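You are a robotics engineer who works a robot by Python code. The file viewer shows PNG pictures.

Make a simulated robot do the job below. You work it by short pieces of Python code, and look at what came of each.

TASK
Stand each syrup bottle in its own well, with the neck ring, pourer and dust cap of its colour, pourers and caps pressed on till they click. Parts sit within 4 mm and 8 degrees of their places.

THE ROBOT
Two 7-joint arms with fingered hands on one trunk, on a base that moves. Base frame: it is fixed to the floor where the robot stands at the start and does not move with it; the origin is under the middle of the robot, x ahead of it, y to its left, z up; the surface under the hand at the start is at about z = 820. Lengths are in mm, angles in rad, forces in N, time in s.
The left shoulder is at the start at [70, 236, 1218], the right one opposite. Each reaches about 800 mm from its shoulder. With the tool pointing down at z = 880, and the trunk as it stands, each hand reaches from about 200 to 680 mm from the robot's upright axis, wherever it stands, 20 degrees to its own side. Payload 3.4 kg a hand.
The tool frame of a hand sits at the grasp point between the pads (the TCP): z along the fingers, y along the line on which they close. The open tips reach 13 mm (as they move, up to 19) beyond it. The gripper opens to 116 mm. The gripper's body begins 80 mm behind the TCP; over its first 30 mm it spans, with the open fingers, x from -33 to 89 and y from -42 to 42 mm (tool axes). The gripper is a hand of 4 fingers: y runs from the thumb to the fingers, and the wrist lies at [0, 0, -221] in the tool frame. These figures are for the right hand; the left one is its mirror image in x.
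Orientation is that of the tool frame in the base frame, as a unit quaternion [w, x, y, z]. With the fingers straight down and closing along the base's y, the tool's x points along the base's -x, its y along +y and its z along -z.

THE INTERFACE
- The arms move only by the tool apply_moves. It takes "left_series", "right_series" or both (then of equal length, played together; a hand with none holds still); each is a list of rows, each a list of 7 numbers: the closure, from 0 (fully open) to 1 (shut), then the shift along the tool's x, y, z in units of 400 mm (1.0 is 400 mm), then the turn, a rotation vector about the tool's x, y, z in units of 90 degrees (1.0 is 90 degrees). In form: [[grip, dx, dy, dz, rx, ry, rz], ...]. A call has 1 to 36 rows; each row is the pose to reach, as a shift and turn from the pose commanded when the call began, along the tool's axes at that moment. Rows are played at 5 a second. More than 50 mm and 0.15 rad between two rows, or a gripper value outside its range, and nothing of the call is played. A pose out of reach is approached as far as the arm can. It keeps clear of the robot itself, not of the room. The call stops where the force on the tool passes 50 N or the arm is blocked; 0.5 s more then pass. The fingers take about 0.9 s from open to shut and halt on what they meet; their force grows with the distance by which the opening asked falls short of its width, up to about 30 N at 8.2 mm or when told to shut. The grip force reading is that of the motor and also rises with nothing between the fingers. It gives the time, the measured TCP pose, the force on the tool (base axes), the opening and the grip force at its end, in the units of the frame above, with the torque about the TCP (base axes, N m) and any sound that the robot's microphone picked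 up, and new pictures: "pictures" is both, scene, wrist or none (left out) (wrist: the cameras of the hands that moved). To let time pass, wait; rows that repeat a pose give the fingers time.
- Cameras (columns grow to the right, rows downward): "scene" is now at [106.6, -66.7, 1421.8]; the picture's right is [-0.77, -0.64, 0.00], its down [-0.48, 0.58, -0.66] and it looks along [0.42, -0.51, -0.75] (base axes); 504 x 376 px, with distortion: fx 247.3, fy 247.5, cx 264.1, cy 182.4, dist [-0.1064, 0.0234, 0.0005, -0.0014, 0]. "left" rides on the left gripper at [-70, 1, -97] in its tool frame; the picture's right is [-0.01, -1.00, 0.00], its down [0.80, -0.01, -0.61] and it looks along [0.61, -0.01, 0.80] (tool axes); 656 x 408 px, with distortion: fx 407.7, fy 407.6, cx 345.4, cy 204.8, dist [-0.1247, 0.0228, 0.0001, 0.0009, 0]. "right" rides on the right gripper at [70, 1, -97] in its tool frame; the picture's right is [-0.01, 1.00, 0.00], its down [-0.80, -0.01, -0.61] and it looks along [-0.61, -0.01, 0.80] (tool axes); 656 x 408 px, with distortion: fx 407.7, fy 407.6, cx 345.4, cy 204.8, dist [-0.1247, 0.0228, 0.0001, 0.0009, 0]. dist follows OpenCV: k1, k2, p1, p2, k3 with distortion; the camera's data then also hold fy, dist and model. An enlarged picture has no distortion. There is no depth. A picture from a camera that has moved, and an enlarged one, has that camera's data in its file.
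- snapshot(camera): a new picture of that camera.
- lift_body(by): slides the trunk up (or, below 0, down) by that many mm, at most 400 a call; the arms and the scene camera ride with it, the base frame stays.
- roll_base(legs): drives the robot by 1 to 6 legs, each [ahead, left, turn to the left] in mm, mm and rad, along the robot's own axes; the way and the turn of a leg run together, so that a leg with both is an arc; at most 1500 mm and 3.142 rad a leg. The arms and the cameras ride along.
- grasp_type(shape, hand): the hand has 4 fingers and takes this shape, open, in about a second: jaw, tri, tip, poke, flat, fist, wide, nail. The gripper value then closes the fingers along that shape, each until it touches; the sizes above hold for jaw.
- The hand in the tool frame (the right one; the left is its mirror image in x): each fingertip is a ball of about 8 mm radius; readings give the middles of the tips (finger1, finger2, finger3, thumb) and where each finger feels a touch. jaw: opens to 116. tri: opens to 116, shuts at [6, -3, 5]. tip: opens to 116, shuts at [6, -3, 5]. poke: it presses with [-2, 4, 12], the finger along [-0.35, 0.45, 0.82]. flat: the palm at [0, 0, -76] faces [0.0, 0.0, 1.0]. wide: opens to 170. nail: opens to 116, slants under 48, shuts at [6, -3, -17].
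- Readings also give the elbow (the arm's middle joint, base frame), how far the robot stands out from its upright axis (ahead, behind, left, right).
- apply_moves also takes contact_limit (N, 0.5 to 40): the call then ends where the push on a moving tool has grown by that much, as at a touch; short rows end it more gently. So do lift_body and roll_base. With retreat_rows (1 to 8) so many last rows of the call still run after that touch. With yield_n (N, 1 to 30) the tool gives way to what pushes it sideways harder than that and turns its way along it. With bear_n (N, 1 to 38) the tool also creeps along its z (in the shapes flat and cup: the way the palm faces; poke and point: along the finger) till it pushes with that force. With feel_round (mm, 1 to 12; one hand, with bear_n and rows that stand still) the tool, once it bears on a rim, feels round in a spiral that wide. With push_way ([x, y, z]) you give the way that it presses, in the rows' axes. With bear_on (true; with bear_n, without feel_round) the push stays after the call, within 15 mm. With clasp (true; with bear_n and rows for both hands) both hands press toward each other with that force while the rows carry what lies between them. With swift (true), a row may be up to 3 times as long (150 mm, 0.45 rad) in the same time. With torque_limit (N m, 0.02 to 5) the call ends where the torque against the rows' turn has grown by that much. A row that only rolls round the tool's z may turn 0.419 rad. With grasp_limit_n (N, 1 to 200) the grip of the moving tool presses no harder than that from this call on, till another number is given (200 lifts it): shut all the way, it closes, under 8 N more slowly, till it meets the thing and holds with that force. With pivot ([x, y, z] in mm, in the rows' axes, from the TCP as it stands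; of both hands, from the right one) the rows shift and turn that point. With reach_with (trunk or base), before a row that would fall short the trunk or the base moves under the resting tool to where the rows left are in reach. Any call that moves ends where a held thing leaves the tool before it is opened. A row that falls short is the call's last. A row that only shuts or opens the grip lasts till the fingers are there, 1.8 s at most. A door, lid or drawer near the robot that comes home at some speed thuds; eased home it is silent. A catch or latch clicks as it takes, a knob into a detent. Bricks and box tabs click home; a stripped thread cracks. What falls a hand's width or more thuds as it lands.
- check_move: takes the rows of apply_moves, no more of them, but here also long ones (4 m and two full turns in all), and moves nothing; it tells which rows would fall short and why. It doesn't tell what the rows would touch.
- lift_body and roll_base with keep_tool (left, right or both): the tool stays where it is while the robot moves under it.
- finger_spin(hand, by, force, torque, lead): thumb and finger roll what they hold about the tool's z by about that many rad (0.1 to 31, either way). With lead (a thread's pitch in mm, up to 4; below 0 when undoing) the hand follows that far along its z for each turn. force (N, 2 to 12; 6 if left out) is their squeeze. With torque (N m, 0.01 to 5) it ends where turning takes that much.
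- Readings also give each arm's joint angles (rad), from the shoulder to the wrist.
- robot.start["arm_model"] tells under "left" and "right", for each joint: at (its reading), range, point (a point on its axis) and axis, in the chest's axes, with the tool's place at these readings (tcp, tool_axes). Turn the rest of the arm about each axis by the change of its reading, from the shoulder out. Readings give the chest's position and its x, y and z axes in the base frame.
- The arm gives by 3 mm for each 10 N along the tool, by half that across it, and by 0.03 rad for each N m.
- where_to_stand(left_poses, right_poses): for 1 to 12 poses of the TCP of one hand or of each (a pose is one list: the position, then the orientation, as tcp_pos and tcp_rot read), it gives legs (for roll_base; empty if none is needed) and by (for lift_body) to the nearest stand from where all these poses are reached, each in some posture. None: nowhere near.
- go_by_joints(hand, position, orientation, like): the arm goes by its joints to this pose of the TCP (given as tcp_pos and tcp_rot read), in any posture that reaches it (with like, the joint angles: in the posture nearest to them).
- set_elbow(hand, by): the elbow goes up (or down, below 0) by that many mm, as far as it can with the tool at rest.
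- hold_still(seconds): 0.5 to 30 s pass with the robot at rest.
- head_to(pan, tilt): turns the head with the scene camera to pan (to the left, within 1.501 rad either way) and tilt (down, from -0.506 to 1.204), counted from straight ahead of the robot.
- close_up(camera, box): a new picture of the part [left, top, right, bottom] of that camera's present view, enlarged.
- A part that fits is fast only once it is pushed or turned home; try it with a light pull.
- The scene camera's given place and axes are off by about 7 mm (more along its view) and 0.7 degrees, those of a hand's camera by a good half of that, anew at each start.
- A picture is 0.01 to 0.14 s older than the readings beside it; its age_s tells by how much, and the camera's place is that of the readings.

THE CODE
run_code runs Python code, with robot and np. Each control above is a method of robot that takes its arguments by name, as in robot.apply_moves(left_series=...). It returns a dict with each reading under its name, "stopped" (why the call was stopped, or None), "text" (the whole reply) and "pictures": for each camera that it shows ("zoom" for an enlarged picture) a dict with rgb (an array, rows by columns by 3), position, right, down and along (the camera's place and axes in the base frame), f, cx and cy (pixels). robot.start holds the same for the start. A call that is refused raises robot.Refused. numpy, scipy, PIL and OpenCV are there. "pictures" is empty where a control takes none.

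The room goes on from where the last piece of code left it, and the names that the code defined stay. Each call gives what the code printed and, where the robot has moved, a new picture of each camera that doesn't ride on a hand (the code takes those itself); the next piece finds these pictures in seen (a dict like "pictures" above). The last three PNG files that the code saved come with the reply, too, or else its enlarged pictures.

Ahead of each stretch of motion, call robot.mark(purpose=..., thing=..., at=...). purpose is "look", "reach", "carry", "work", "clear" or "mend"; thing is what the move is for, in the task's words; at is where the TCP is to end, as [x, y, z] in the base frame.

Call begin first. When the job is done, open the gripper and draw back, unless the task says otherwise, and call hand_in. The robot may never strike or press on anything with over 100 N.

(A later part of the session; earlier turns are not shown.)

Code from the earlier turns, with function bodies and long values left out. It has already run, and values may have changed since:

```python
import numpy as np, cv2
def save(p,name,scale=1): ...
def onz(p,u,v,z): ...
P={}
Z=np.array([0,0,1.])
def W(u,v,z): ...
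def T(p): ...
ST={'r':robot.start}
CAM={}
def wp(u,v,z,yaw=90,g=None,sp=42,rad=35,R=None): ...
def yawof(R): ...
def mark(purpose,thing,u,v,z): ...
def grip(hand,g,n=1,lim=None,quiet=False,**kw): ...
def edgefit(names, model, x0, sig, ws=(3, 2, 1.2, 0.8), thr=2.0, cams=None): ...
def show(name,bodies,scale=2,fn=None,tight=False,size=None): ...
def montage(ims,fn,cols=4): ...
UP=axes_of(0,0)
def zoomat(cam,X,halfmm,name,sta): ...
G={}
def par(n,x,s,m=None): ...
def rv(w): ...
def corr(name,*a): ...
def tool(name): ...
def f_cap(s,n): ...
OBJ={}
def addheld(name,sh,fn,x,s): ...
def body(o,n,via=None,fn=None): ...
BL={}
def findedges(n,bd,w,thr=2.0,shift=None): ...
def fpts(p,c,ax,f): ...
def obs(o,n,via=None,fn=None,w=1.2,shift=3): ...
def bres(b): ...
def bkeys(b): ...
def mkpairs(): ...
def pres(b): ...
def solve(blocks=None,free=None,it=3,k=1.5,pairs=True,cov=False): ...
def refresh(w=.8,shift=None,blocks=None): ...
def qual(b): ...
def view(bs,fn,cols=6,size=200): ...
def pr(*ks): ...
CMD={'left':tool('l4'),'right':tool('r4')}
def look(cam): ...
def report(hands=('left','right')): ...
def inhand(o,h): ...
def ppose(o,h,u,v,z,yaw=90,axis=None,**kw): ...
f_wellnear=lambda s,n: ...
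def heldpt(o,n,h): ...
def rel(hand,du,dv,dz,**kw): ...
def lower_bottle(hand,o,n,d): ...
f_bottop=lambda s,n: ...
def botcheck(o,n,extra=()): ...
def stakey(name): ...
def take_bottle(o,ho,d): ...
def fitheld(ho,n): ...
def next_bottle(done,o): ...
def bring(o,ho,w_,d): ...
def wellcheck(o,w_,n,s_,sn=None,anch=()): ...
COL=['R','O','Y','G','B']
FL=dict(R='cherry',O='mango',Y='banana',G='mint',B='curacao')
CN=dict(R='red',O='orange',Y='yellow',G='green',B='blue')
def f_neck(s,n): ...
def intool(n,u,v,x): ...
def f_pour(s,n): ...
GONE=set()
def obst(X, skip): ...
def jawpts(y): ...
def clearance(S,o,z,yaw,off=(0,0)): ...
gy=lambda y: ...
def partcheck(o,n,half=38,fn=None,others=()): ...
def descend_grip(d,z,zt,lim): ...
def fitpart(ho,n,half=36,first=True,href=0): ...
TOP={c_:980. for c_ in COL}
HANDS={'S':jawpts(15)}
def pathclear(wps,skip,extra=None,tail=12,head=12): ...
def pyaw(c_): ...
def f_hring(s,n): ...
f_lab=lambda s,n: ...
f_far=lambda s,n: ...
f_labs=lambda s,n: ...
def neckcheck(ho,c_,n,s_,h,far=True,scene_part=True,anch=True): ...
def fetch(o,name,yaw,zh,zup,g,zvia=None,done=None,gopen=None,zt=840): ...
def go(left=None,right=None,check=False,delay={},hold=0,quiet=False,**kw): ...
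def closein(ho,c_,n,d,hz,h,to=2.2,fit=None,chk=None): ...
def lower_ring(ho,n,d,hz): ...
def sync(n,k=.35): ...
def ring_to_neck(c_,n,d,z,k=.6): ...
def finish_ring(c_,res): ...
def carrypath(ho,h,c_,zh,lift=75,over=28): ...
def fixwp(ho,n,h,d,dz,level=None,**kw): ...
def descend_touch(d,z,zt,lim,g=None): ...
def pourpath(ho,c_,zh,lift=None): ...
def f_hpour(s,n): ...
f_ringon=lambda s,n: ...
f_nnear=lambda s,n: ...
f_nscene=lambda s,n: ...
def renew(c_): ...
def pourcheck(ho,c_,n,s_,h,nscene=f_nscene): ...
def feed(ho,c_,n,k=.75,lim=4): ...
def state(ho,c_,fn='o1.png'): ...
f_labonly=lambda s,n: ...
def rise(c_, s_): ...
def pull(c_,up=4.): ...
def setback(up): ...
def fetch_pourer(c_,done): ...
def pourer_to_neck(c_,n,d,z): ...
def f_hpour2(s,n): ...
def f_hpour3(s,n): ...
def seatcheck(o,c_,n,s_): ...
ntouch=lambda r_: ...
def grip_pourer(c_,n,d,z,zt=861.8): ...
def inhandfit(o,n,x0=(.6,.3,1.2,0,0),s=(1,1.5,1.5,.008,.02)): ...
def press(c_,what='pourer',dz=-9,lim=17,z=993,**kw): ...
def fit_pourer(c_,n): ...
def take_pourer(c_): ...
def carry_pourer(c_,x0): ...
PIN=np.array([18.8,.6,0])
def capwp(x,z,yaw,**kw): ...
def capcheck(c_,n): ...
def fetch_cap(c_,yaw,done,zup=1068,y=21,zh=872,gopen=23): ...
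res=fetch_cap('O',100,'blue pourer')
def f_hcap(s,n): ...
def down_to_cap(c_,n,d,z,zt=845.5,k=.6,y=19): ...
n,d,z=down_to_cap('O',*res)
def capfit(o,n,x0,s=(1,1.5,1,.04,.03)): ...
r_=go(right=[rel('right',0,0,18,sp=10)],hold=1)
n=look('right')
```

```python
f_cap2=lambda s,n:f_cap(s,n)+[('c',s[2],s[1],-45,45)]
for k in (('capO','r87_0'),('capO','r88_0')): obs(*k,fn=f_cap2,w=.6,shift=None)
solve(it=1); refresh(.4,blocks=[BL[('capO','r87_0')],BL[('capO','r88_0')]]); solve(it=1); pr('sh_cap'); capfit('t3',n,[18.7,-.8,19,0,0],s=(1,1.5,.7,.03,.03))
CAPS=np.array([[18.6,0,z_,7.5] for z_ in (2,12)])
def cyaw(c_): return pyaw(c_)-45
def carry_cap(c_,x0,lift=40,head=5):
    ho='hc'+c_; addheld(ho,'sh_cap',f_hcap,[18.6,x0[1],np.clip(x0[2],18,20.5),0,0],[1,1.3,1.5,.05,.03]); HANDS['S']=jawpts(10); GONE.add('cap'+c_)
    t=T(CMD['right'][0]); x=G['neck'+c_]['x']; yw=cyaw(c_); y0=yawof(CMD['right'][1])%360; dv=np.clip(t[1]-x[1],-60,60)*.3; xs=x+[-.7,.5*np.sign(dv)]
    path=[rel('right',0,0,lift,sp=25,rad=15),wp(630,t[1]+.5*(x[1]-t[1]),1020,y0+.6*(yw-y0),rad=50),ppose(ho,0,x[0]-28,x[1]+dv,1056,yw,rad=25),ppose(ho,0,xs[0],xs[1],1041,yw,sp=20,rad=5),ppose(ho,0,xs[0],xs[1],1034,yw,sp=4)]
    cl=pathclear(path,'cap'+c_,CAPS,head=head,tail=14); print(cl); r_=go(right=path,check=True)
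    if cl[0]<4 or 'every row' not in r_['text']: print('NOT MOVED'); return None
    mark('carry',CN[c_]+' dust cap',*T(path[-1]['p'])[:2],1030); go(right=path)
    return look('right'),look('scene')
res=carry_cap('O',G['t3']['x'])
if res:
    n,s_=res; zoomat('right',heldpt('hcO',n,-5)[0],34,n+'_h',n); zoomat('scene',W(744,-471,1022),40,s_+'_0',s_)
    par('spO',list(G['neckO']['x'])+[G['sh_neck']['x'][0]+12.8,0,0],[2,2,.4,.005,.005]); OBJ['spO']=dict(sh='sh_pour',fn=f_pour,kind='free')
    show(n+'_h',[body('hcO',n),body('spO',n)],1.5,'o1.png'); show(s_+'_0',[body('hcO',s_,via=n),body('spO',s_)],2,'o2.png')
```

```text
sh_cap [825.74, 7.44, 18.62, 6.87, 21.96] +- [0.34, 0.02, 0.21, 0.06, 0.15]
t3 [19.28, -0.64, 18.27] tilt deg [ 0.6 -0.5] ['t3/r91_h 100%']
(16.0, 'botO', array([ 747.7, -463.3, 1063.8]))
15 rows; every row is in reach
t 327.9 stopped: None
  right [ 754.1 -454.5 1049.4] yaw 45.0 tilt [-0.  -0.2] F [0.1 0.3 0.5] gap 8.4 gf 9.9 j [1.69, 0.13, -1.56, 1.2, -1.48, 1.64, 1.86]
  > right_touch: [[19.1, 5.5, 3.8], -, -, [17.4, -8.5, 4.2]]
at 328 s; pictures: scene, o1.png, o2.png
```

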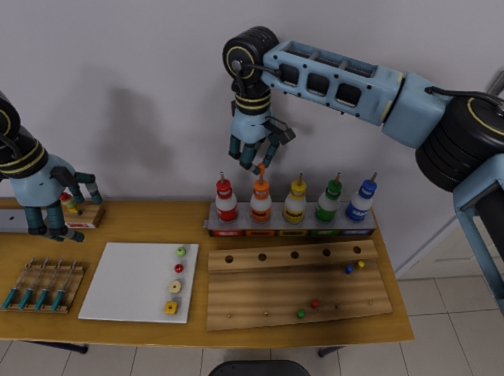

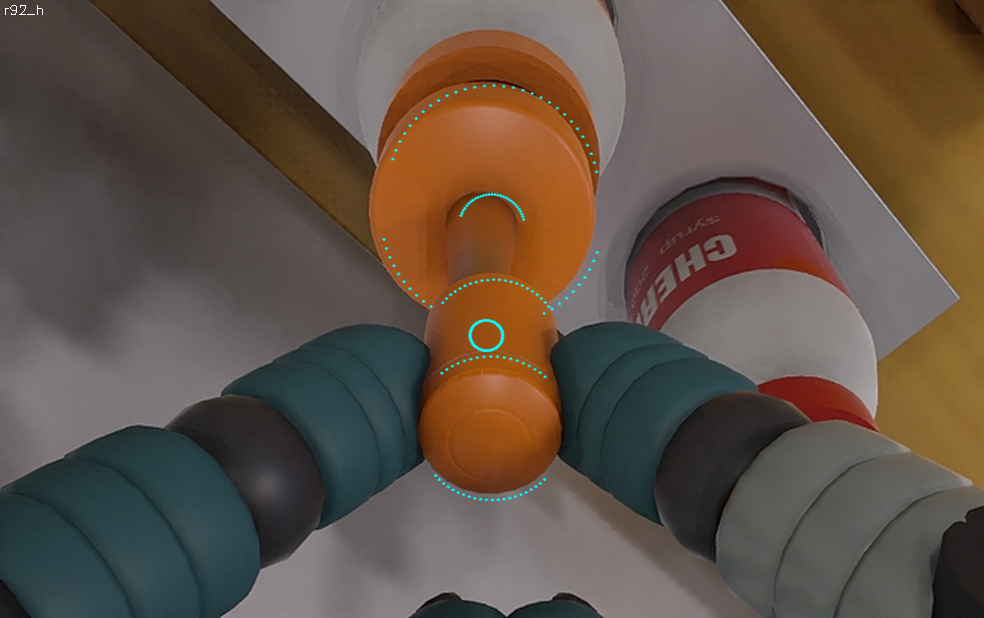

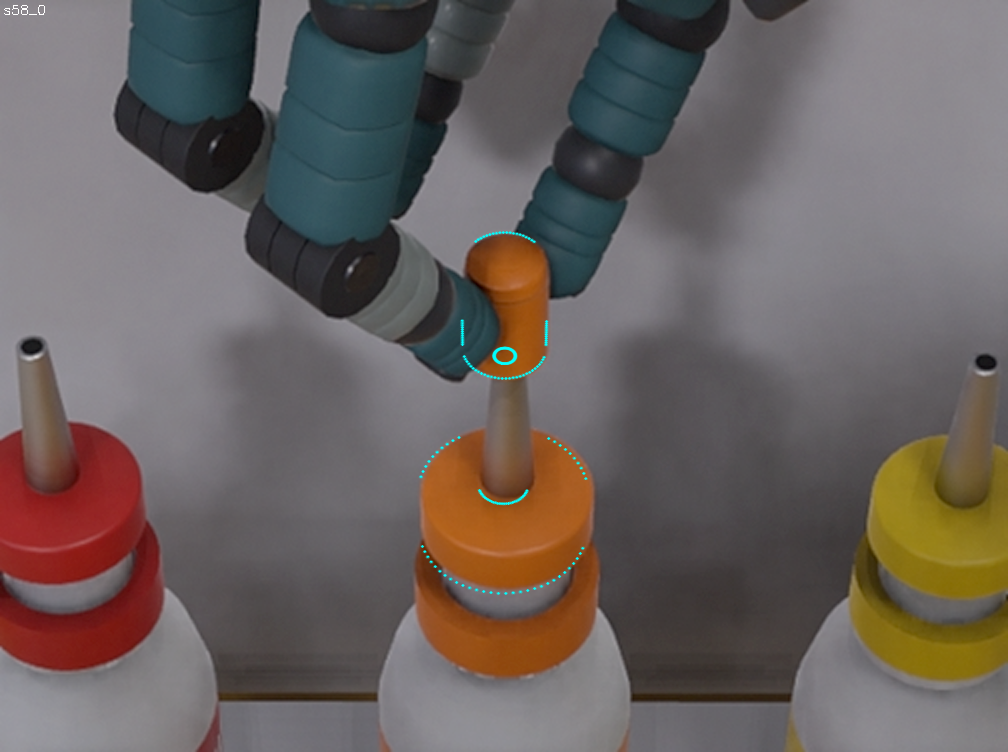

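```python
def f_sp(s,n):
    if CAM[n]=='scene': return [('c',-s[2],s[1],-70,70),('c',-2,s[1],100,150),('c',-2,s[1],210,260),('c',0,s[4],-60,60),('s',10,20,s[6]+.14,s[6]-.57)]
    return [('c',-s[2],s[1],-55,55),('c',s[9],s[8],75,130),('c',s[9],s[8],230,285),('c',0,s[4],-60,60)]
def f_hcap(s,n):
    if CAM[n]=='scene': return [('c',0,s[1],-25,80),('c',s[4],s[3],120,240),('c',s[2],s[1],-10,60)]
    return [('c',0,s[1],-55,55),('c',s[4],s[3],125,235),('c',s[2],s[1],-45,45)]
def spoutcheck(ho,c_,n,s_,fn='o1.png'):
    sp='sp'+c_+n; x=G['neck'+c_]['x']; OBJ[ho]['fn']=f_hcap
    par(sp,list(x)+[G['sh_neck']['x'][0]+12.8,0,0],[2,2,.3,.004,.004]); OBJ[sp]=dict(sh='sh_pour',fn=f_sp,kind='free')
    if n+'_h' not in P: zoomat('right',heldpt(ho,n,-5)[0],34,n+'_h',n)
    if s_+'_0' not in P: zoomat('scene',W(*x,1020),42,s_+'_0',s_)
    obs(sp,n+'_h',w=.7,shift=3); obs(sp,s_+'_0',w=.7,shift=3); bs=[BL[(sp,n+'_h')],BL[(sp,s_+'_0')]]; fr=['st_'+n,'st_'+s_,sp,ho]
    solve(bs,free=fr,it=1); obs(ho,n+'_h',w=.7,shift=2.5); obs(ho,s_+'_0',via=n,w=.7,shift=2.5); bs+=[BL[(ho,n+'_h')],BL[(ho,s_+'_0')]]
    for w in (.6,.4): solve(bs,free=fr,it=2); refresh(w,blocks=bs)
    solve(bs,free=fr,it=1); print([qual(b) for b in bs]); print(ho,np.round(G[ho]['x'][:3],2).tolist(),np.degrees(G[ho]['x'][3:]))
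    c,a=heldpt(ho,n,0); pc,ax,_=body(sp,n); tip=pc+G['sh_pour']['x'][3]*ax[2]; d=T(c-tip); G['neck'+c_]['x'][:]=T(tip)[:2]
    print('cap mouth',T(c),'minus spout tip',np.round(d,2).tolist(),'tilt',np.degrees(T(a)[:2]),'tool-cmd',T(tool(n)[0]-CMD['right'][0])); view(bs,fn,4,330)
    for b in bs: BL.pop((b['o'],b['n']))
    return d[:2],d[2]
d,hz=spoutcheck('hcO','O',n,s_)
```

```text
['spOr92/r92_h 100%', 'spOr92/s58_0 81%', 'hcO/r92_h 100%', 'hcO/s58_0 86%']
hcO [19.51, -0.85, 17.97] [-0.2 -0.5]
cap mouth [ 742.4 -471.4 1031.6] minus spout tip [-2.41, 0.67, 3.47] tilt [-0.4  0.3] tool-cmd [-0.4  1.2 -2.7]
at 328 s; pictures: o1.png
```

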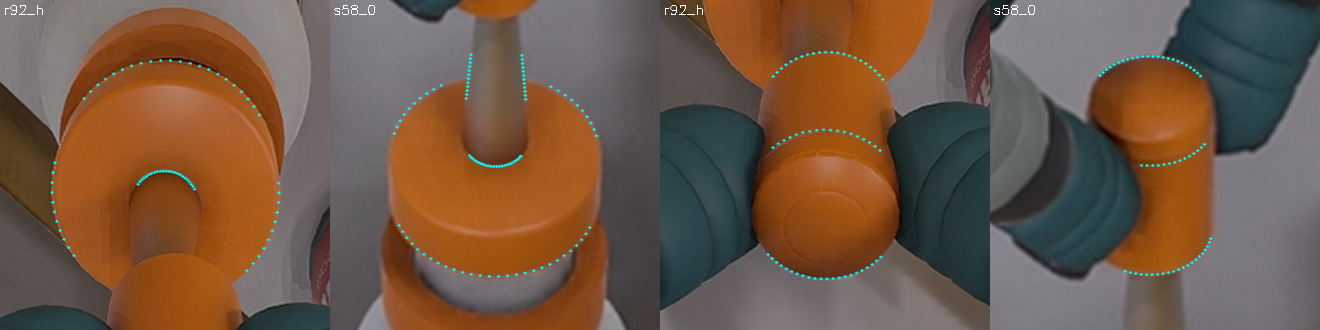

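```python
def cap_on(c_,n,d,hz):
    ho='hc'+c_
    if np.linalg.norm(d)>1.5:
        go(right=[fixwp(ho,n,0,d*.8,-(hz-2),sp=2.5)],quiet=True); n=look('right'); s_=look('scene'); d,hz=spoutcheck(ho,c_,n,s_)
        if np.linalg.norm(d)>1.6: print('STILL OFF'); return None
    dd=d*.6
    r_=go(right=[fixwp(ho,n,0,dd,-max(hz-1.5,.3),sp=1.5,rad=0),fixwp(ho,n,0,dd,-(hz+10),sp=2.5,rad=0),fixwp(ho,n,0,dd,-(hz+24),sp=1.5)],contact_limit=2.5)
    return capstate(c_)
def capstate(c_,fn='o2.png'):
    n=look('right'); s_=look('scene'); ho='hc'+c_; d,hz=spoutcheck2(ho,c_,n,s_,fn); return n,hz
def spoutcheck2(ho,c_,n,s_,fn):
    global f_sp
    keep=f_sp; f_sp=lambda s,n:[f for f in keep(s,n) if f[0]!='s' and not(f[1]==0 and CAM[n]!='scene')]
    try: G[ho]['m'][:]=G[ho]['x']; return spoutcheck(ho,c_,n,s_,fn)
    finally: f_sp=keep
res=cap_on('O',n,d,hz)
```

```text
['spOr93/r93_h 100%', 'spOr93/s59_0 84%', 'hcO/r93_h 100%', 'hcO/s59_0 93%']
hcO [19.51, -0.87, 18.16] [-0.2 -0.2]
cap mouth [ 743.6 -472.  1030.2] minus spout tip [-0.72, 0.04, 1.96] tilt [-0.2  0.1] tool-cmd [-1.   1.  -2.5]
t 332.1 stopped: stopped in row 14 (right hand): the force on the tool changed by as much as was asked; the commanded pose now lies on the row's line, as far along as the tool got
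  right [ 756.7 -456.8 1029.4] yaw 45.0 tilt [-0.  -0.2] F [-0.1 -0.2  0.7] gap 7.6 gf 10.1 j [1.65, 0.13, -1.58, 1.2, -1.5, 1.61, 1.86]
  > right_touch: [[19.2, 5.3, 4.8], -, -, [18.5, -7.6, 4.4]]
  > stopped in row 14 (right hand): the force on the tool changed by as much as was asked; the commanded pose now lies on the row's line, as far along as the tool got
['spOr95/r95_h 95%', 'spOr95/s60_0 81%', 'hcO/r95_h 100%', 'hcO/s60_0 93%']
hcO [19.36, -1.08, 18.37] [-0.   0.1]
cap mouth [ 744.8 -472.2 1011.2] minus spout tip [0.25, -0.22, -17.14] tilt [0.1 0.1] tool-cmd [-0.5  0.9 -1. ]
at 332 s; pictures: scene, o1.png, o2.png
```

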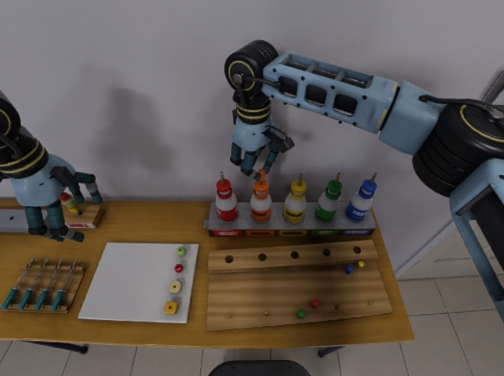

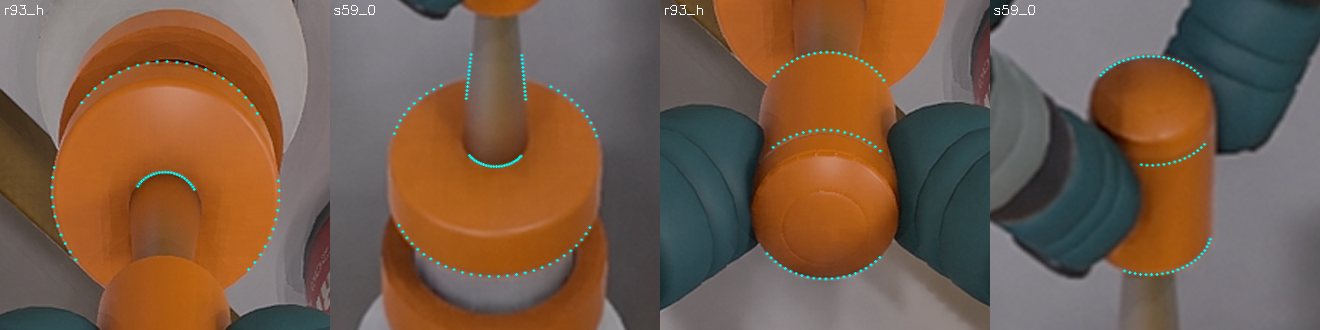

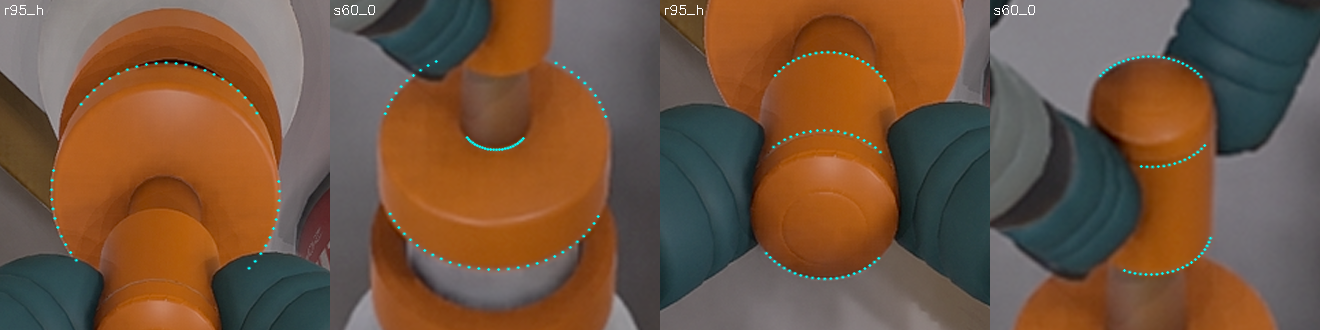

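```python
hd=press('O','dust cap',dz=-6,lim=11,z=1028,grasp_limit_n=15); print(ST['r']['right_fingertips']); res=capstate('O')
```

```text
t 334.0 stopped: None
  right [ 756.5 -456.4 1026.7] yaw 45.0 tilt [-0.  -0.3] F [0.3 0.8 9.2] gap 8.3 gf 15.0 j [1.65, 0.12, -1.58, 1.19, -1.5, 1.6, 1.86]
  > right_touch: [[19.5, 6.2, 3.2], -, -, [18.3, -7.8, 2.7]]
  > heard: snap
[[19.2, 9.9, 3.7], [-19.2, 5.5, 5.2], [-18.6, -4.8, 4.2], [19.2, -12.5, 3.1]]
['spOr96/r96_h 90%', 'spOr96/s61_0 79%', 'hcO/r96_h 100%', 'hcO/s61_0 89%']
hcO [19.4, -0.99, 16.54] [-0.7  0.2]
cap mouth [ 744.1 -471.9 1009.8] minus spout tip [0.11, 0.13, -18.32] tilt [-0.3 -0.4] tool-cmd [-1.1  1.1  1.8]
at 334 s; pictures: scene, o2.png
```

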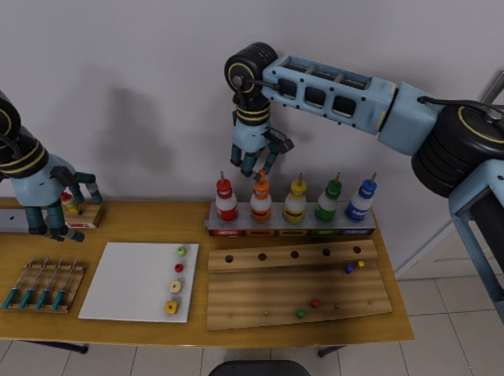

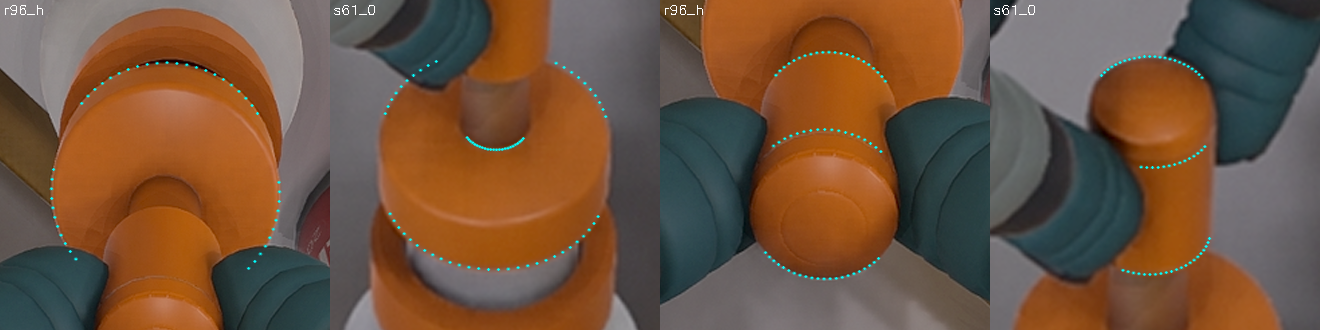

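```python
up=pull('O',5)
if up>1:
    setback(up); TOP['O']=1034.5
    res=fetch_cap('R',58,'orange dust cap',zup=1072)
    if res: n,d,z=down_to_cap('R',*res)
```

```text
pull: bottle rose by 1.1 mm (np.float64(0.5132188247806653), 'tmp/s62_b 100%') (np.float64(1.5861928478256004), 'tmp/s63_b 100%') F [ 0.4  0.1 -1. ] heard None touches 4
(9.9, 'botO', array([ 709.5, -485.5, 1055.3]))
14 rows; every row is in reach
t 341.3 stopped: None
  right [ 535.7 -575.7  872.8] yaw 58.0 tilt [0. 0.] F [-0.1  0.2  0.3] gap 26.1 gf 0.0 j [1.4, 0.75, -1.88, 2.31, -1.96, 1.35, 2.18]
[[19.0, 21.1, 4.1], [-19.1, 20.8, 4.1], [-18.9, -21.0, 4.5], [18.6, -20.8, 4.8]]
['capR/r98_0 98%']
st_r98 [-0.2, -0.46, 0.14, -0.28, 0.1, -0.04] +- [0.34, 0.3, 0.49, 1.45, 1.45, 1.5]
tool [ 537.5 -576.4  871.5] pinch minus cap [ 0.3 -0.5] in tool axes [ 0.2 -0.6] tool-cmd [ 0.4 -0.5 -0.5]
t 343.1 stopped: None
  right [ 536.8 -575.1  845. ] yaw 58.0 tilt [0. 0.] F [-0.   0.2 -0.4] gap 21.9 gf 0.1 j [1.34, 0.73, -1.92, 2.26, -2.04, 1.31, 2.17]
['capR/r99_0 98%']
st_r99 [1.13, -0.93, 0.82, -0.32, -0.26, -0.15] +- [0.32, 0.28, 0.42, 1.46, 1.47, 1.5]
tool [ 537.8 -576.1  845. ] pinch minus cap [ 0.8 -0.2] in tool axes [-0.3 -0.7] tool-cmd [ 0.7 -0.2 -1.2]
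at 343 s; pictures: scene, o2.png
```

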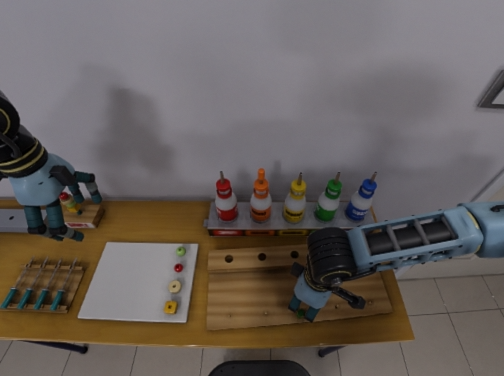

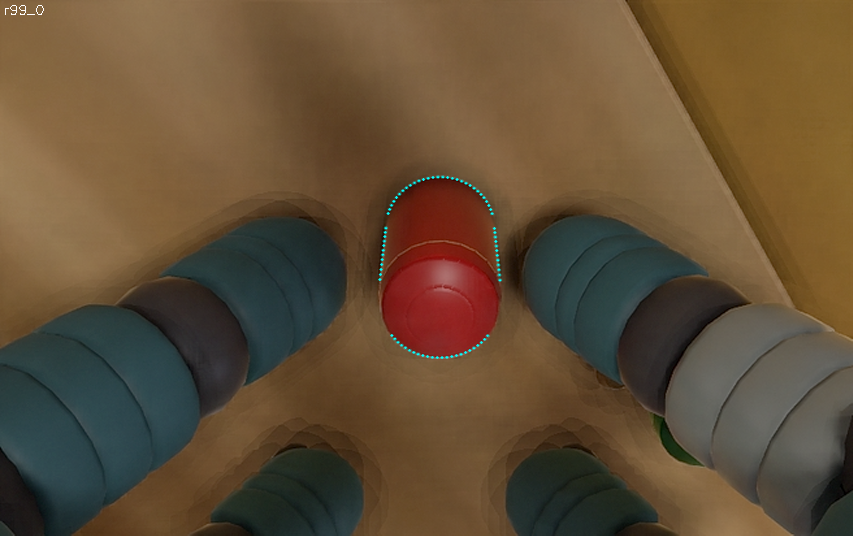

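```python
def stackfit(c_,s_,withcap=True,tag=''):
    # ring, pourer and cap on one upright axis, seen by the scene camera; heights are free
    x=G['neck'+c_]['x']; nm_=s_+'_k'+c_; zoomat('scene',W(*x,985),62,nm_,s_); z0=G['sh_neck']['x'][0]; sp=G['sh_pour']['x']; sc=G['sh_cap']['x']; sr=G['sh_ring']['x']; sn=G['sh_neck']['x']
    def md(q,n):
        c=W(q[0],q[1],z0); b=[(c,UP,[('c',sn[7],sn[5],-70,70)]),(c+q[2]*Z,UP,[('c',0,sr[1],-60,60),('c',sr[3],sr[1],-50,50)]),(c+(q[3]+sp[2])*Z,UP,[('c',-sp[2],sp[1],-70,70),('c',-2,sp[1],100,140),('c',-2,sp[1],220,260),('c',0,sp[4],-60,60)])]
        if withcap: b.append((c+q[4]*Z,UP,[('c',0,sc[1],-75,75),('s',2,15,sc[1],sc[1]),('c',sc[4],sc[3],120,240)]))
        return b
    q,info=edgefit([nm_],md,[x[0],x[1],-24,0,30.1],[2,2,3,3,5],ws=(2.5,1.5,1,.6,.5))
    print(FL[c_],'axis',q[:2],'minus well',q[:2]-G['w%d'%(COL.index(c_)+1)]['x'],'ring bottom %.1f  flange %.1f  cap mouth %.1f (rel. rim); cap - flange %.1f'%(q[2],q[3],q[4],q[4]-q[3]),info[nm_]); return show(nm_,md(q,0),tight=True,size=380)
montage([stackfit('O',look('scene'))],'o3.png')
PIN[0]=19.2
def take_cap(c_):
    r_=grip('right',1,n=8,lim=10); tc=r_.get('right_touch',[None]*4)
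    if tc[0] is None or tc[3] is None or r_['right_finger_force']<7: r_=grip('right',1,n=3,lim=10); tc=r_.get('right_touch',[None]*4)
    n=look('right'); capfit('t3',n,[19.3,0,19,0,0],s=(1,1.5,.7,.03,.03)); show(n+'_h',[body('t3',n)],1.2,'o2.png'); g=G['t3']['x']
    if tc[0] is None or tc[3] is None or abs(g[0]-19.3)>1.8 or max(abs(g[3:]))>.07: print('GRIP ODD'); return None
    rs=carry_cap(c_,g,head=25)
    if rs is None: return None
    G['hc'+c_]['x'][0]=G['hc'+c_]['m'][0]=19.4
    return (rs[0],)+spoutcheck('hc'+c_,c_,*rs)
res=take_cap('R')
```

```text
mango axis [ 745.9 -472.5] minus well [ 1.8 -1.9] ring bottom -24.4  flange 0.3  cap mouth 30.4 (rel. rim); cap - flange 30.1 (217, 218, 0.09)
t 345.2 stopped: None
  right [ 536.7 -575.2  844.9] yaw 58.0 tilt [0. 0.] F [-0.5  0.2 -0.8] gap 8.1 gf 10.0 j [1.34, 0.73, -1.92, 2.26, -2.04, 1.31, 2.17]
  > right_mean force: [0.02, -0.02, 0.11]
  > right_touch: [[17.8, 6.6, 4.0], -, -, [18.6, -6.9, 3.4]]
tips [[19.2, 12.2, 3.7], [-18.7, 5.6, 3.1], [-18.5, -6.1, 4.1], [18.8, -13.0, 4.0]]
t3 [18.3, 0.23, 18.31] tilt deg [ 0.6 -0.2] ['t3/r100_h 100%']
(16.0, 'botR', array([ 746.6, -375.3, 1063.8]))
15 rows; every row is in reach
t 348.9 stopped: None
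  right [ 755.5 -369.4 1050.5] yaw 58.0 tilt [ 0.1 -0.2] F [-0.6 -0.2 -0.6] gap 8.0 gf 10.0 j [1.68, -0.23, -1.54, 0.78, -1.5, 1.65, 1.57]
  > right_touch: [[17.9, 6.7, 3.6], -, -, [18.7, -6.7, 3.8]]
['spRr101/r101_h 100%', 'spRr101/s65_0 88%', 'hcR/r101_h 100%', 'hcR/s65_0 94%']
hcR [18.85, 0.07, 16.97] [-0.4 -0.4]
cap mouth [ 745.3 -385.1 1032.4] minus spout tip [-0.44, 0.81, 4.22] tilt [-0.7  0. ] tool-cmd [ 0.4  0.9 -3. ]
at 349 s; pictures: scene, o3.png, o2.png, o1.png
```

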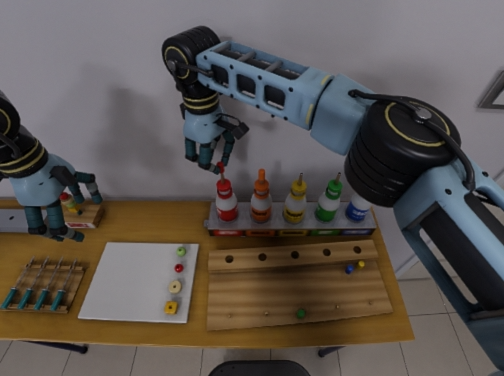

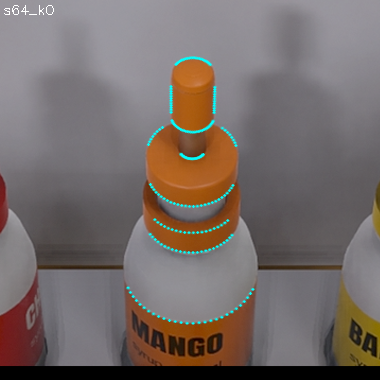

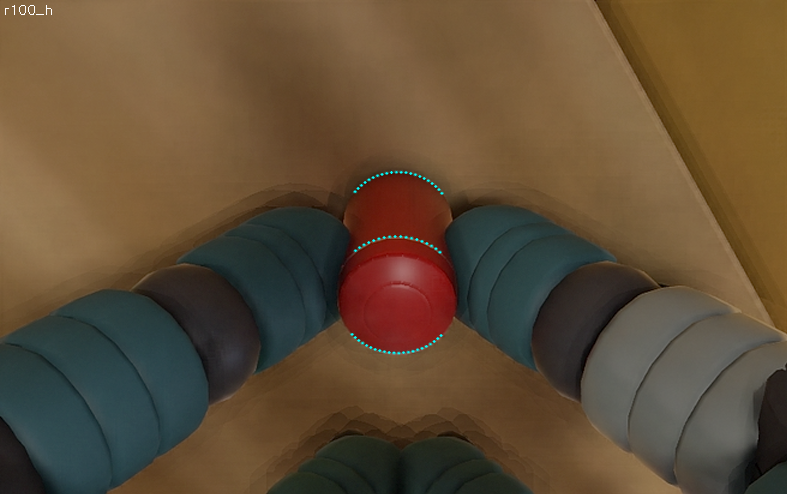

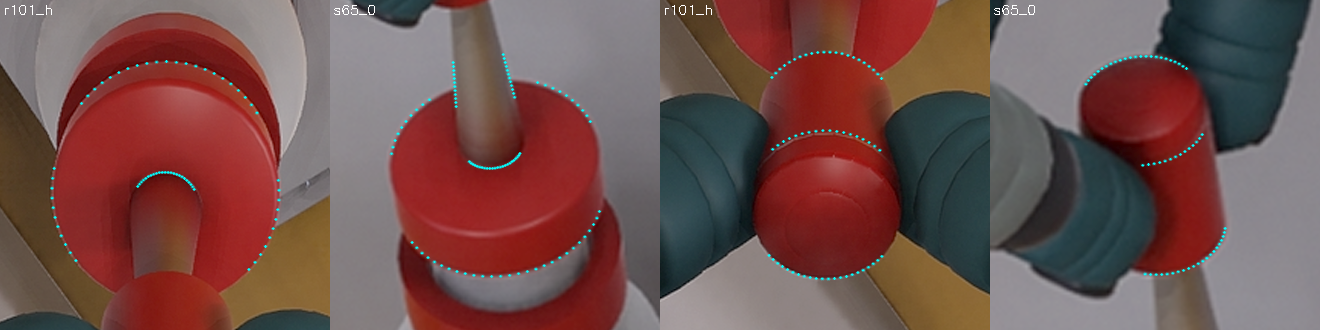

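```python
def fit_cap(c_,res):
    r1=cap_on(c_,*res)
    if r1 is None or not -18.8<r1[1]<-16: print('NOT ON'); return None
    hd=press(c_,'dust cap',dz=-6,lim=11,z=1028,grasp_limit_n=15); n,hz=capstate(c_)
    if not hd: print('NO CLICK'); return None
    return pull(c_,6.5)
up=fit_cap('R',res)
```

```text
t 352.3 stopped: stopped in row 15 (right hand): the force on the tool changed by as much as was asked; the commanded pose now lies on the row's line, as far along as the tool got
  right [ 754.3 -366.6 1029.2] yaw 58.0 tilt [ 0.2 -0.3] F [ 0.7 -0.2  0.6] gap 8.1 gf 10.1 j [1.64, -0.23, -1.56, 0.78, -1.52, 1.61, 1.58]
  > right_touch: [[18.1, 6.4, 4.2], -, -, [18.0, -7.4, 3.8]]
  > stopped in row 15 (right hand): the force on the tool changed by as much as was asked; the commanded pose now lies on the row's line, as far along as the tool got
['spRr103/r103_h 90%', 'spRr103/s66_0 91%', 'hcR/r103_h 100%', 'hcR/s66_0 98%']
hcR [18.64, 0.2, 17.1] [ 0.2 -0.6]
cap mouth [ 745.8 -384.8 1011. ] minus spout tip [0.08, 0.67, -17.09] tilt [-0.5  0.6] tool-cmd [ 0.7  1.6 -0.8]
t 353.9 stopped: None
  right [ 753.1 -368.2 1026.5] yaw 58.0 tilt [ 0.2 -0.3] F [ 0.1 -0.8  7.6] gap 8.2 gf 14.6 j [1.64, -0.23, -1.57, 0.79, -1.52, 1.61, 1.58]
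  > right_touch: [[18.8, 6.5, 4.1], -, -, [18.2, -7.3, 3.8]]
  > heard: snap
['spRr104/r104_h 86%', 'spRr104/s67_0 95%', 'hcR/r104_h 100%', 'hcR/s67_0 94%']
hcR [18.59, 0.08, 16.15] [-0.6 -0.8]
cap mouth [ 744.9 -385.1 1010. ] minus spout tip [0.06, 0.26, -18.05] tilt [-1.1  0.2] tool-cmd [-0.5  1.2  3.3]
pull: bottle rose by 6.6 mm (np.float64(-0.46357376778144044), 'tmp/s68_b 100%') (np.float64(6.150891507919596), 'tmp/s69_b 100%') F [-0.1  0.  -0.3] heard None touches 4
at 355 s; pictures: scene, o2.png
```

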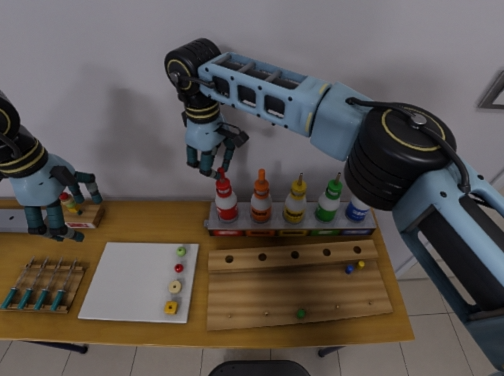

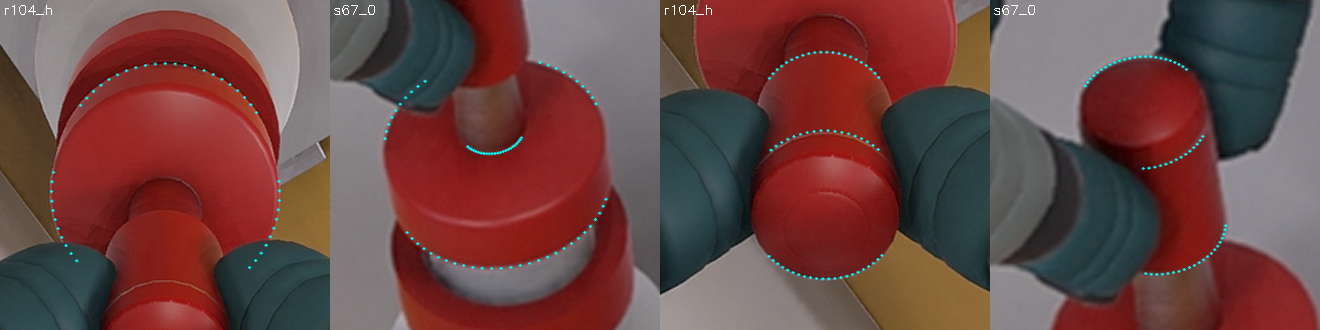

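```python
setback(up); TOP['R']=1034.5
print([(yw,round(min(clearance(jawpts(y),'capG',845.3,yw,(19.2,0))[0] for y in (12,15,19)),1)) for yw in range(120,185,10)])
res=fetch_cap('G',148,'red dust cap',zup=1072)
if res: n,d,z=down_to_cap('G',*res,zt=846)
```

```text
[(120, np.float64(1.4)), (130, np.float64(2.8)), (140, np.float64(4.1)), (150, np.float64(5.4)), (160, np.float64(4.5)), (170, np.float64(3.2)), (180, np.float64(1.8))]
(9.8, 'botR', array([ 707.8, -408.4, 1055.3]))
19 rows; every row is in reach
t 363.5 stopped: None
  right [ 488.6 -546.9  872.9] yaw 148.4 tilt [ 0.1 -0.1] F [ 0.5 -0.5  0. ] gap 25.7 gf 0.1 j [1.37, 0.61, -1.91, 2.39, -2.02, 1.4, 0.83]
[[18.9, 21.5, 5.1], [-18.9, 21.4, 5.2], [-19.2, -20.5, 4.2], [19.1, -22.5, 4.2]]
['capG/r106_0 88%']
st_r106 [-0.66, -0.41, 0.05, -0.15, 0.09, 0.09] +- [0.31, 0.36, 0.52, 1.46, 1.45, 1.5]
tool [ 488.8 -546.8  873.1] pinch minus cap [-0.7  0.2] in tool axes [-0.7  0.2] tool-cmd [-0.8  0.2  1.1]
t 365.3 stopped: None
  right [ 489.8 -547.1  847.7] yaw 148.4 tilt [ 0.1 -0.1] F [-0.4 -0.  -0.1] gap 21.9 gf 0.1 j [1.34, 0.6, -1.97, 2.34, -2.09, 1.35, 0.83]
['capG/r107_0 89%']
st_r107 [0.04, -0.56, -0.39, -0.09, -0.18, 0.02] +- [0.29, 0.34, 0.43, 1.47, 1.46, 1.5]
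tool [ 489.3 -547.   846.6] pinch minus cap [-0.3 -0.1] in tool axes [-0.2  0.2] tool-cmd [-0.8  0.1 -0.1]
at 365 s; pictures: scene, o2.png
```

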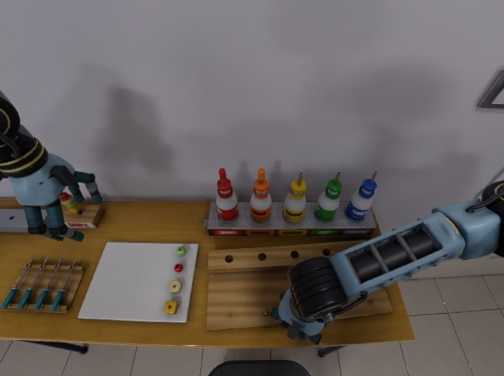

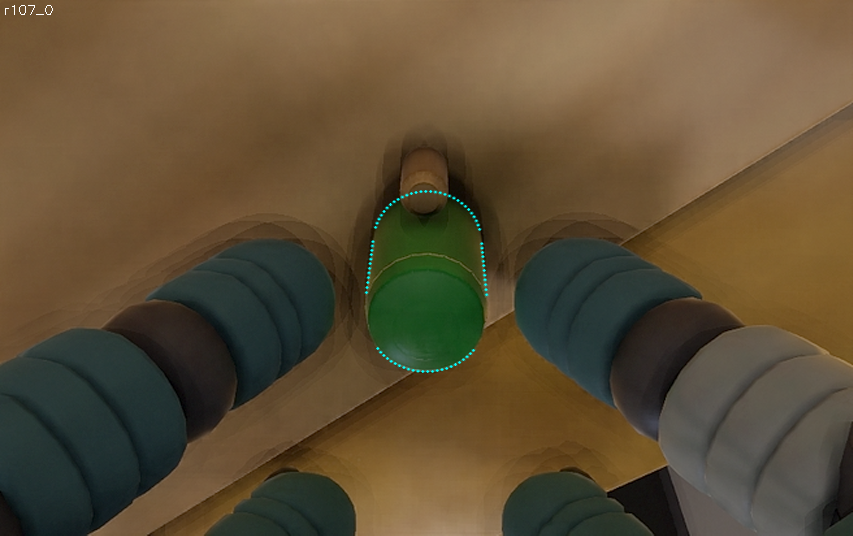

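```python
res=take_cap('G')
```

```text
t 367.5 stopped: None
  right [ 489.9 -547.1  847.7] yaw 148.4 tilt [ 0.1 -0.1] F [ 0.3 -0.4 -0.3] gap 8.7 gf 10.5 j [1.34, 0.6, -1.97, 2.34, -2.09, 1.35, 0.83]
  > right_mean force: [0.02, -0.01, 0.2]
  > right_touch: [[18.1, 7.3, 3.4], -, -, [19.4, -7.2, 3.5]]
tips [[19.8, 12.3, 4.2], [-18.2, 6.4, 4.4], [-19.1, -5.2, 4.1], [18.6, -12.3, 4.5]]
t3 [18.9, 0.15, 20.08] tilt deg [ 0.4 -1.5] ['t3/r108_h 90%']
(17.8, 'botG', array([ 753.6, -629. , 1065.6]))
24 rows; every row is in reach
t 372.8 stopped: None
  right [ 760.4 -633.5 1057.2] yaw 20.1 tilt [ 0.1 -0.1] F [-0.3  0.3  0.8] gap 8.0 gf 9.5 j [1.68, 0.65, -1.54, 1.52, -1.49, 1.67, 2.09]
  > right_touch: [[17.8, 6.7, 4.5], -, -, [19.2, -7.7, 3.0]]
['spGr109/r109_h 100%', 'spGr109/s70_0 78%', 'hcG/r109_h 100%', 'hcG/s70_0 100%']
hcG [18.98, -0.15, 19.74] [-0.5 -0.5]
cap mouth [ 744.5 -641.  1035.4] minus spout tip [0.75, 1.1, 7.19] tilt [-0.6  0.3] tool-cmd [0.3 0.  1. ]
at 373 s; pictures: scene, o2.png, o1.png
```

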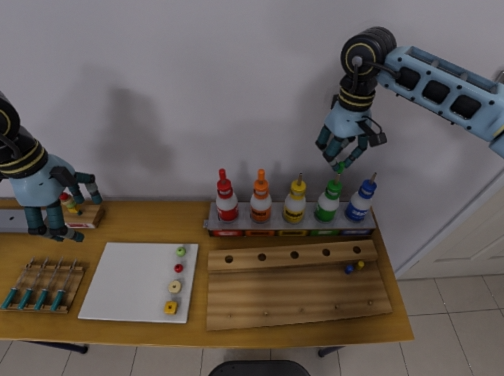

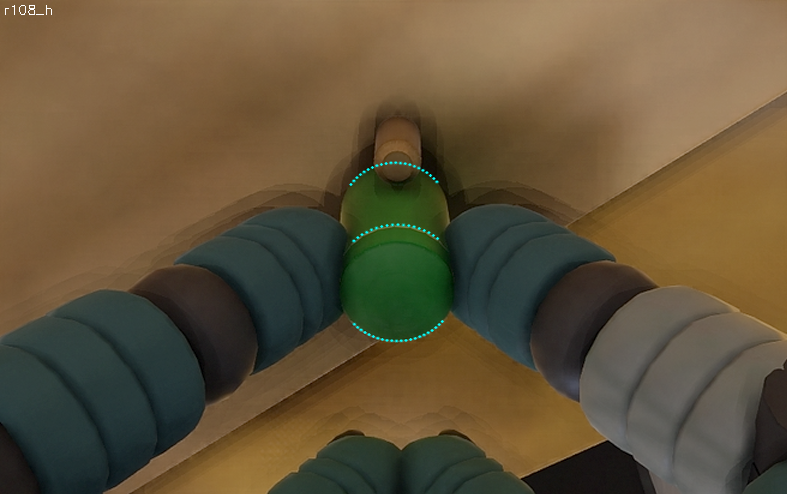

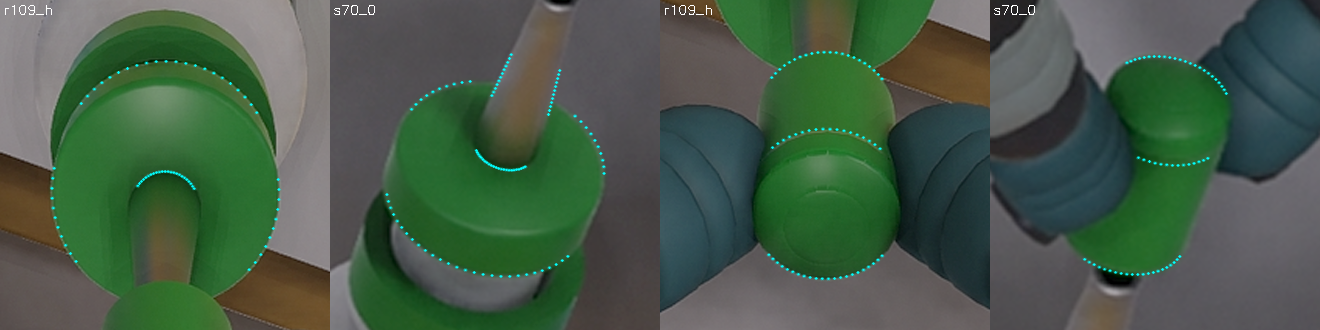

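```python
up=fit_cap('G',res)
```

```text
t 376.5 stopped: stopped in row 16 (right hand): the force on the tool changed by as much as was asked; the commanded pose now lies on the row's line, as far along as the tool got
  right [ 761.4 -633.  1031.5] yaw 20.1 tilt [-0.1 -0.2] F [ 0.9 -0.9  1.9] gap 8.0 gf 10.1 j [1.64, 0.66, -1.56, 1.54, -1.52, 1.63, 2.1]
  > right_touch: [[18.3, 6.1, 4.4], -, -, [19.0, -7.3, 3.8]]
  > stopped in row 16 (right hand): the force on the tool changed by as much as was asked; the commanded pose now lies on the row's line, as far along as the tool got
['spGr111/r111_h 97%', 'spGr111/s71_0 77%', 'hcG/r111_h 100%', 'hcG/s71_0 96%']
hcG [18.94, -0.28, 19.41] [-0.4 -0.4]
cap mouth [ 744.2 -641.4 1010.7] minus spout tip [0.15, 0.31, -17.38] tilt [-0.5  0.3] tool-cmd [ 0.4  0.3 -0.6]
t 377.8 stopped: None
  right [ 760.3 -634.2 1029.6] yaw 20.1 tilt [-0.1 -0.2] F [ 1.2 -0.2  8.8] gap 8.0 gf 15.1 j [1.63, 0.66, -1.56, 1.54, -1.52, 1.62, 2.1]
  > right_touch: [[17.9, 5.6, 4.2], -, -, [19.0, -8.0, 3.3]]
['spGr112/r112_h 93%', 'spGr112/s72_0 77%', 'hcG/r112_h 100%', 'hcG/s72_0 89%']
hcG [18.83, -0.46, 18.52] [-1.  -0.4]
cap mouth [ 744.  -641.6 1010.5] minus spout tip [0.05, 0.31, -17.63] tilt [-1.1  0.2] tool-cmd [-0.1  0.3  4.2]
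NO CLICK
at 378 s; pictures: scene, o2.png
```

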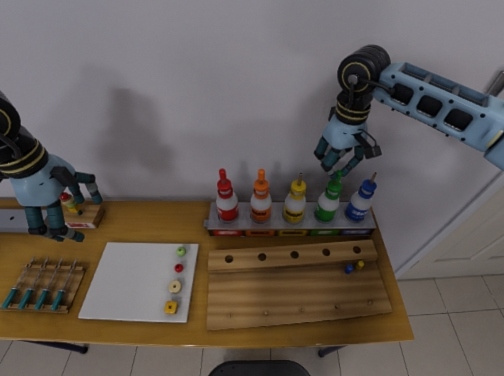

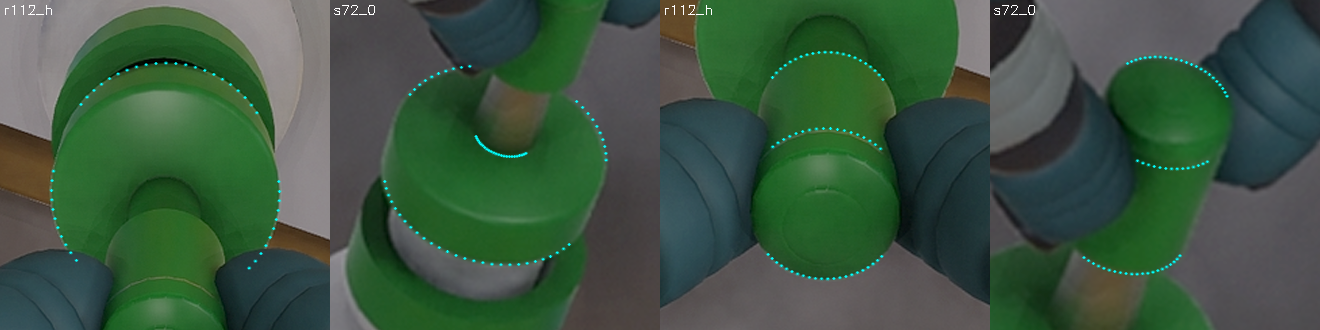

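```python
hd=press('G','dust cap',dz=-3,lim=7,z=1028); n,hz=capstate('G')
if hd: up=pull('G',6)
```

```text
t 378.6 stopped: None
  right [ 760.  -632.3 1028.3] yaw 20.2 tilt [-0.2 -0.2] F [ 0.9 -0.1 11.8] gap 8.4 gf 15.4 j [1.63, 0.66, -1.56, 1.53, -1.52, 1.62, 2.1]
  > right_touch: [[18.4, 6.3, 4.2], -, -, [19.1, -8.4, 4.2]]
  > heard: snap
['spGr113/r113_h 90%', 'spGr113/s73_0 77%', 'hcG/r113_h 100%', 'hcG/s73_0 91%']
hcG [18.95, -0.61, 17.78] [-0.5 -0.3]
cap mouth [ 743.  -641.3 1009.7] minus spout tip [0.15, 0.11, -18.37] tilt [-0.6  0.3] tool-cmd [-0.8  0.8  5.7]
pull: bottle rose by 4.5 mm (np.float64(0.310208863258822), 'tmp/s74_b 100%') (np.float64(4.815445434114054), 'tmp/s75_b 100%') F [-0.1 -0.9  0. ] heard None touches 4
at 380 s; pictures: scene, o2.png
```

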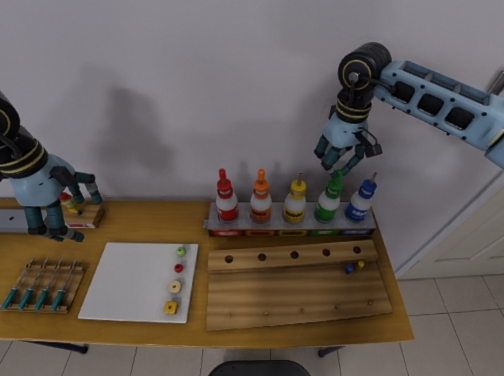

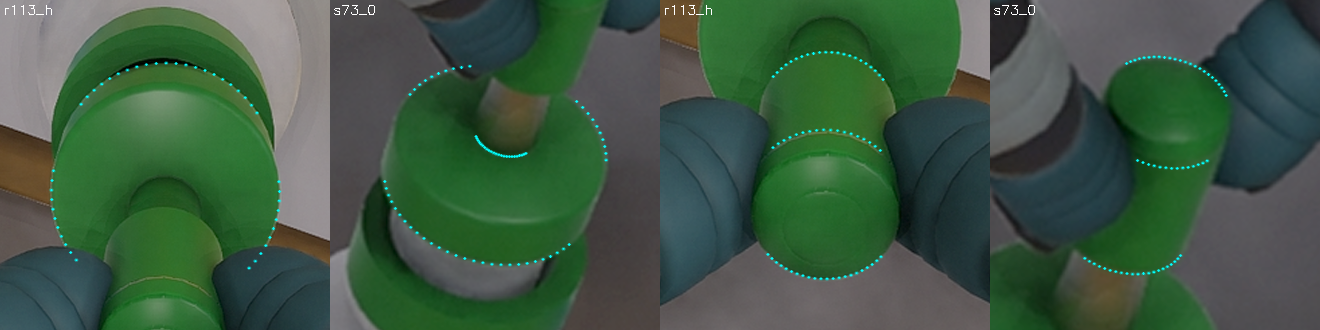

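```python
for nn,u,v in (('r41_h',627,150),('r41_h',631,10),('r41_h',605,460),('r39',607/1.5*1.6,100/1.5*1.6)):
    pt=T(onz(corr(nn),u/1.6,v/1.6,848)); print(pt,'model edge u',601.8-(pt[1]+347.2)*.0625/.998)
pr('capB','capY')
for z in (846.5,848):
  for y in (18,19,20):
    L_=[(round(float(a[0]),1),yw,a[1]) for yw in range(150,190,2) for a in [min(clearance(jawpts(yy),'capB',z,yw,(19.2,0)) for yy in (12,y))]]
    print(z,y,sorted(L_,reverse=True)[:3])
```

```text
[ 622.5 -701.3  848. ] model edge u 623.9785753314277
[ 625.7 -732.   848. ] model edge u 625.8963287097969
[ 615.8 -600.2  848. ] model edge u 617.6414789326203
[ 629.2 -742.4  848. ] model edge u 626.5466870260226
capB [603.13, -686.54] +- [0.21, 0.2]
capY [613.12, -716.72] +- [0.22, 0.21]
846.5 18 [(2.9, 162, 'step'), (2.2, 160, 'step'), (2.1, 164, 'capY849')]
846.5 19 [(2.6, 162, 'step'), (2.0, 164, 'capY849'), (1.8, 160, 'step')]
846.5 20 [(2.2, 162, 'step'), (1.9, 164, 'capY849'), (1.4, 160, 'step')]
848 18 [(3.1, 162, 'capY849'), (2.6, 160, 'step'), (2.4, 164, 'capY849')]
848 19 [(2.9, 162, 'step'), (2.2, 164, 'capY849'), (2.2, 160, 'step')]
848 20 [(2.6, 162, 'step'), (2.0, 164, 'capY849'), (1.8, 160, 'step')]
at 380 s; pictures: none, as the robot has not moved
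```

```python
setback(up); TOP['G']=1034.5
res=fetch_cap('B',162.5,'green dust cap',zup=1074,y=19,zh=868)
if res: show(res[0],[body('capB',res[0]),body('capY',res[0])],1.5,'o1.png')
```

```text
(7.0, 'botG', array([ 700.1, -647.7, 1052.5]))
26 rows; every row is in reach
t 387.5 stopped: None
  right [ 583.6 -680.2  867. ] yaw 162.5 tilt [ 0.  -0.2] F [ 0.6 -0.9  1.1] gap 22.6 gf 0.0 j [1.34, 1.13, -1.79, 2.25, -1.93, 1.31, -0.08]
[[19.0, 18.6, 4.8], [-18.6, 20.1, 4.4], [-18.2, -19.4, 4.4], [18.4, -19.1, 5.1]]
['capB/r115_0 89%']
st_r115 [-0.39, -0.57, 0.57, -0.19, 0.04, 0.07] +- [0.33, 0.34, 0.5, 1.46, 1.46, 1.5]
tool [ 583.5 -679.8  867.2] pinch minus cap [-1.5  0.3] in tool axes [-1.5  0.1] tool-cmd [-1.5  0.4 -0.8]
at 387 s; pictures: scene, o2.png, o1.png
```

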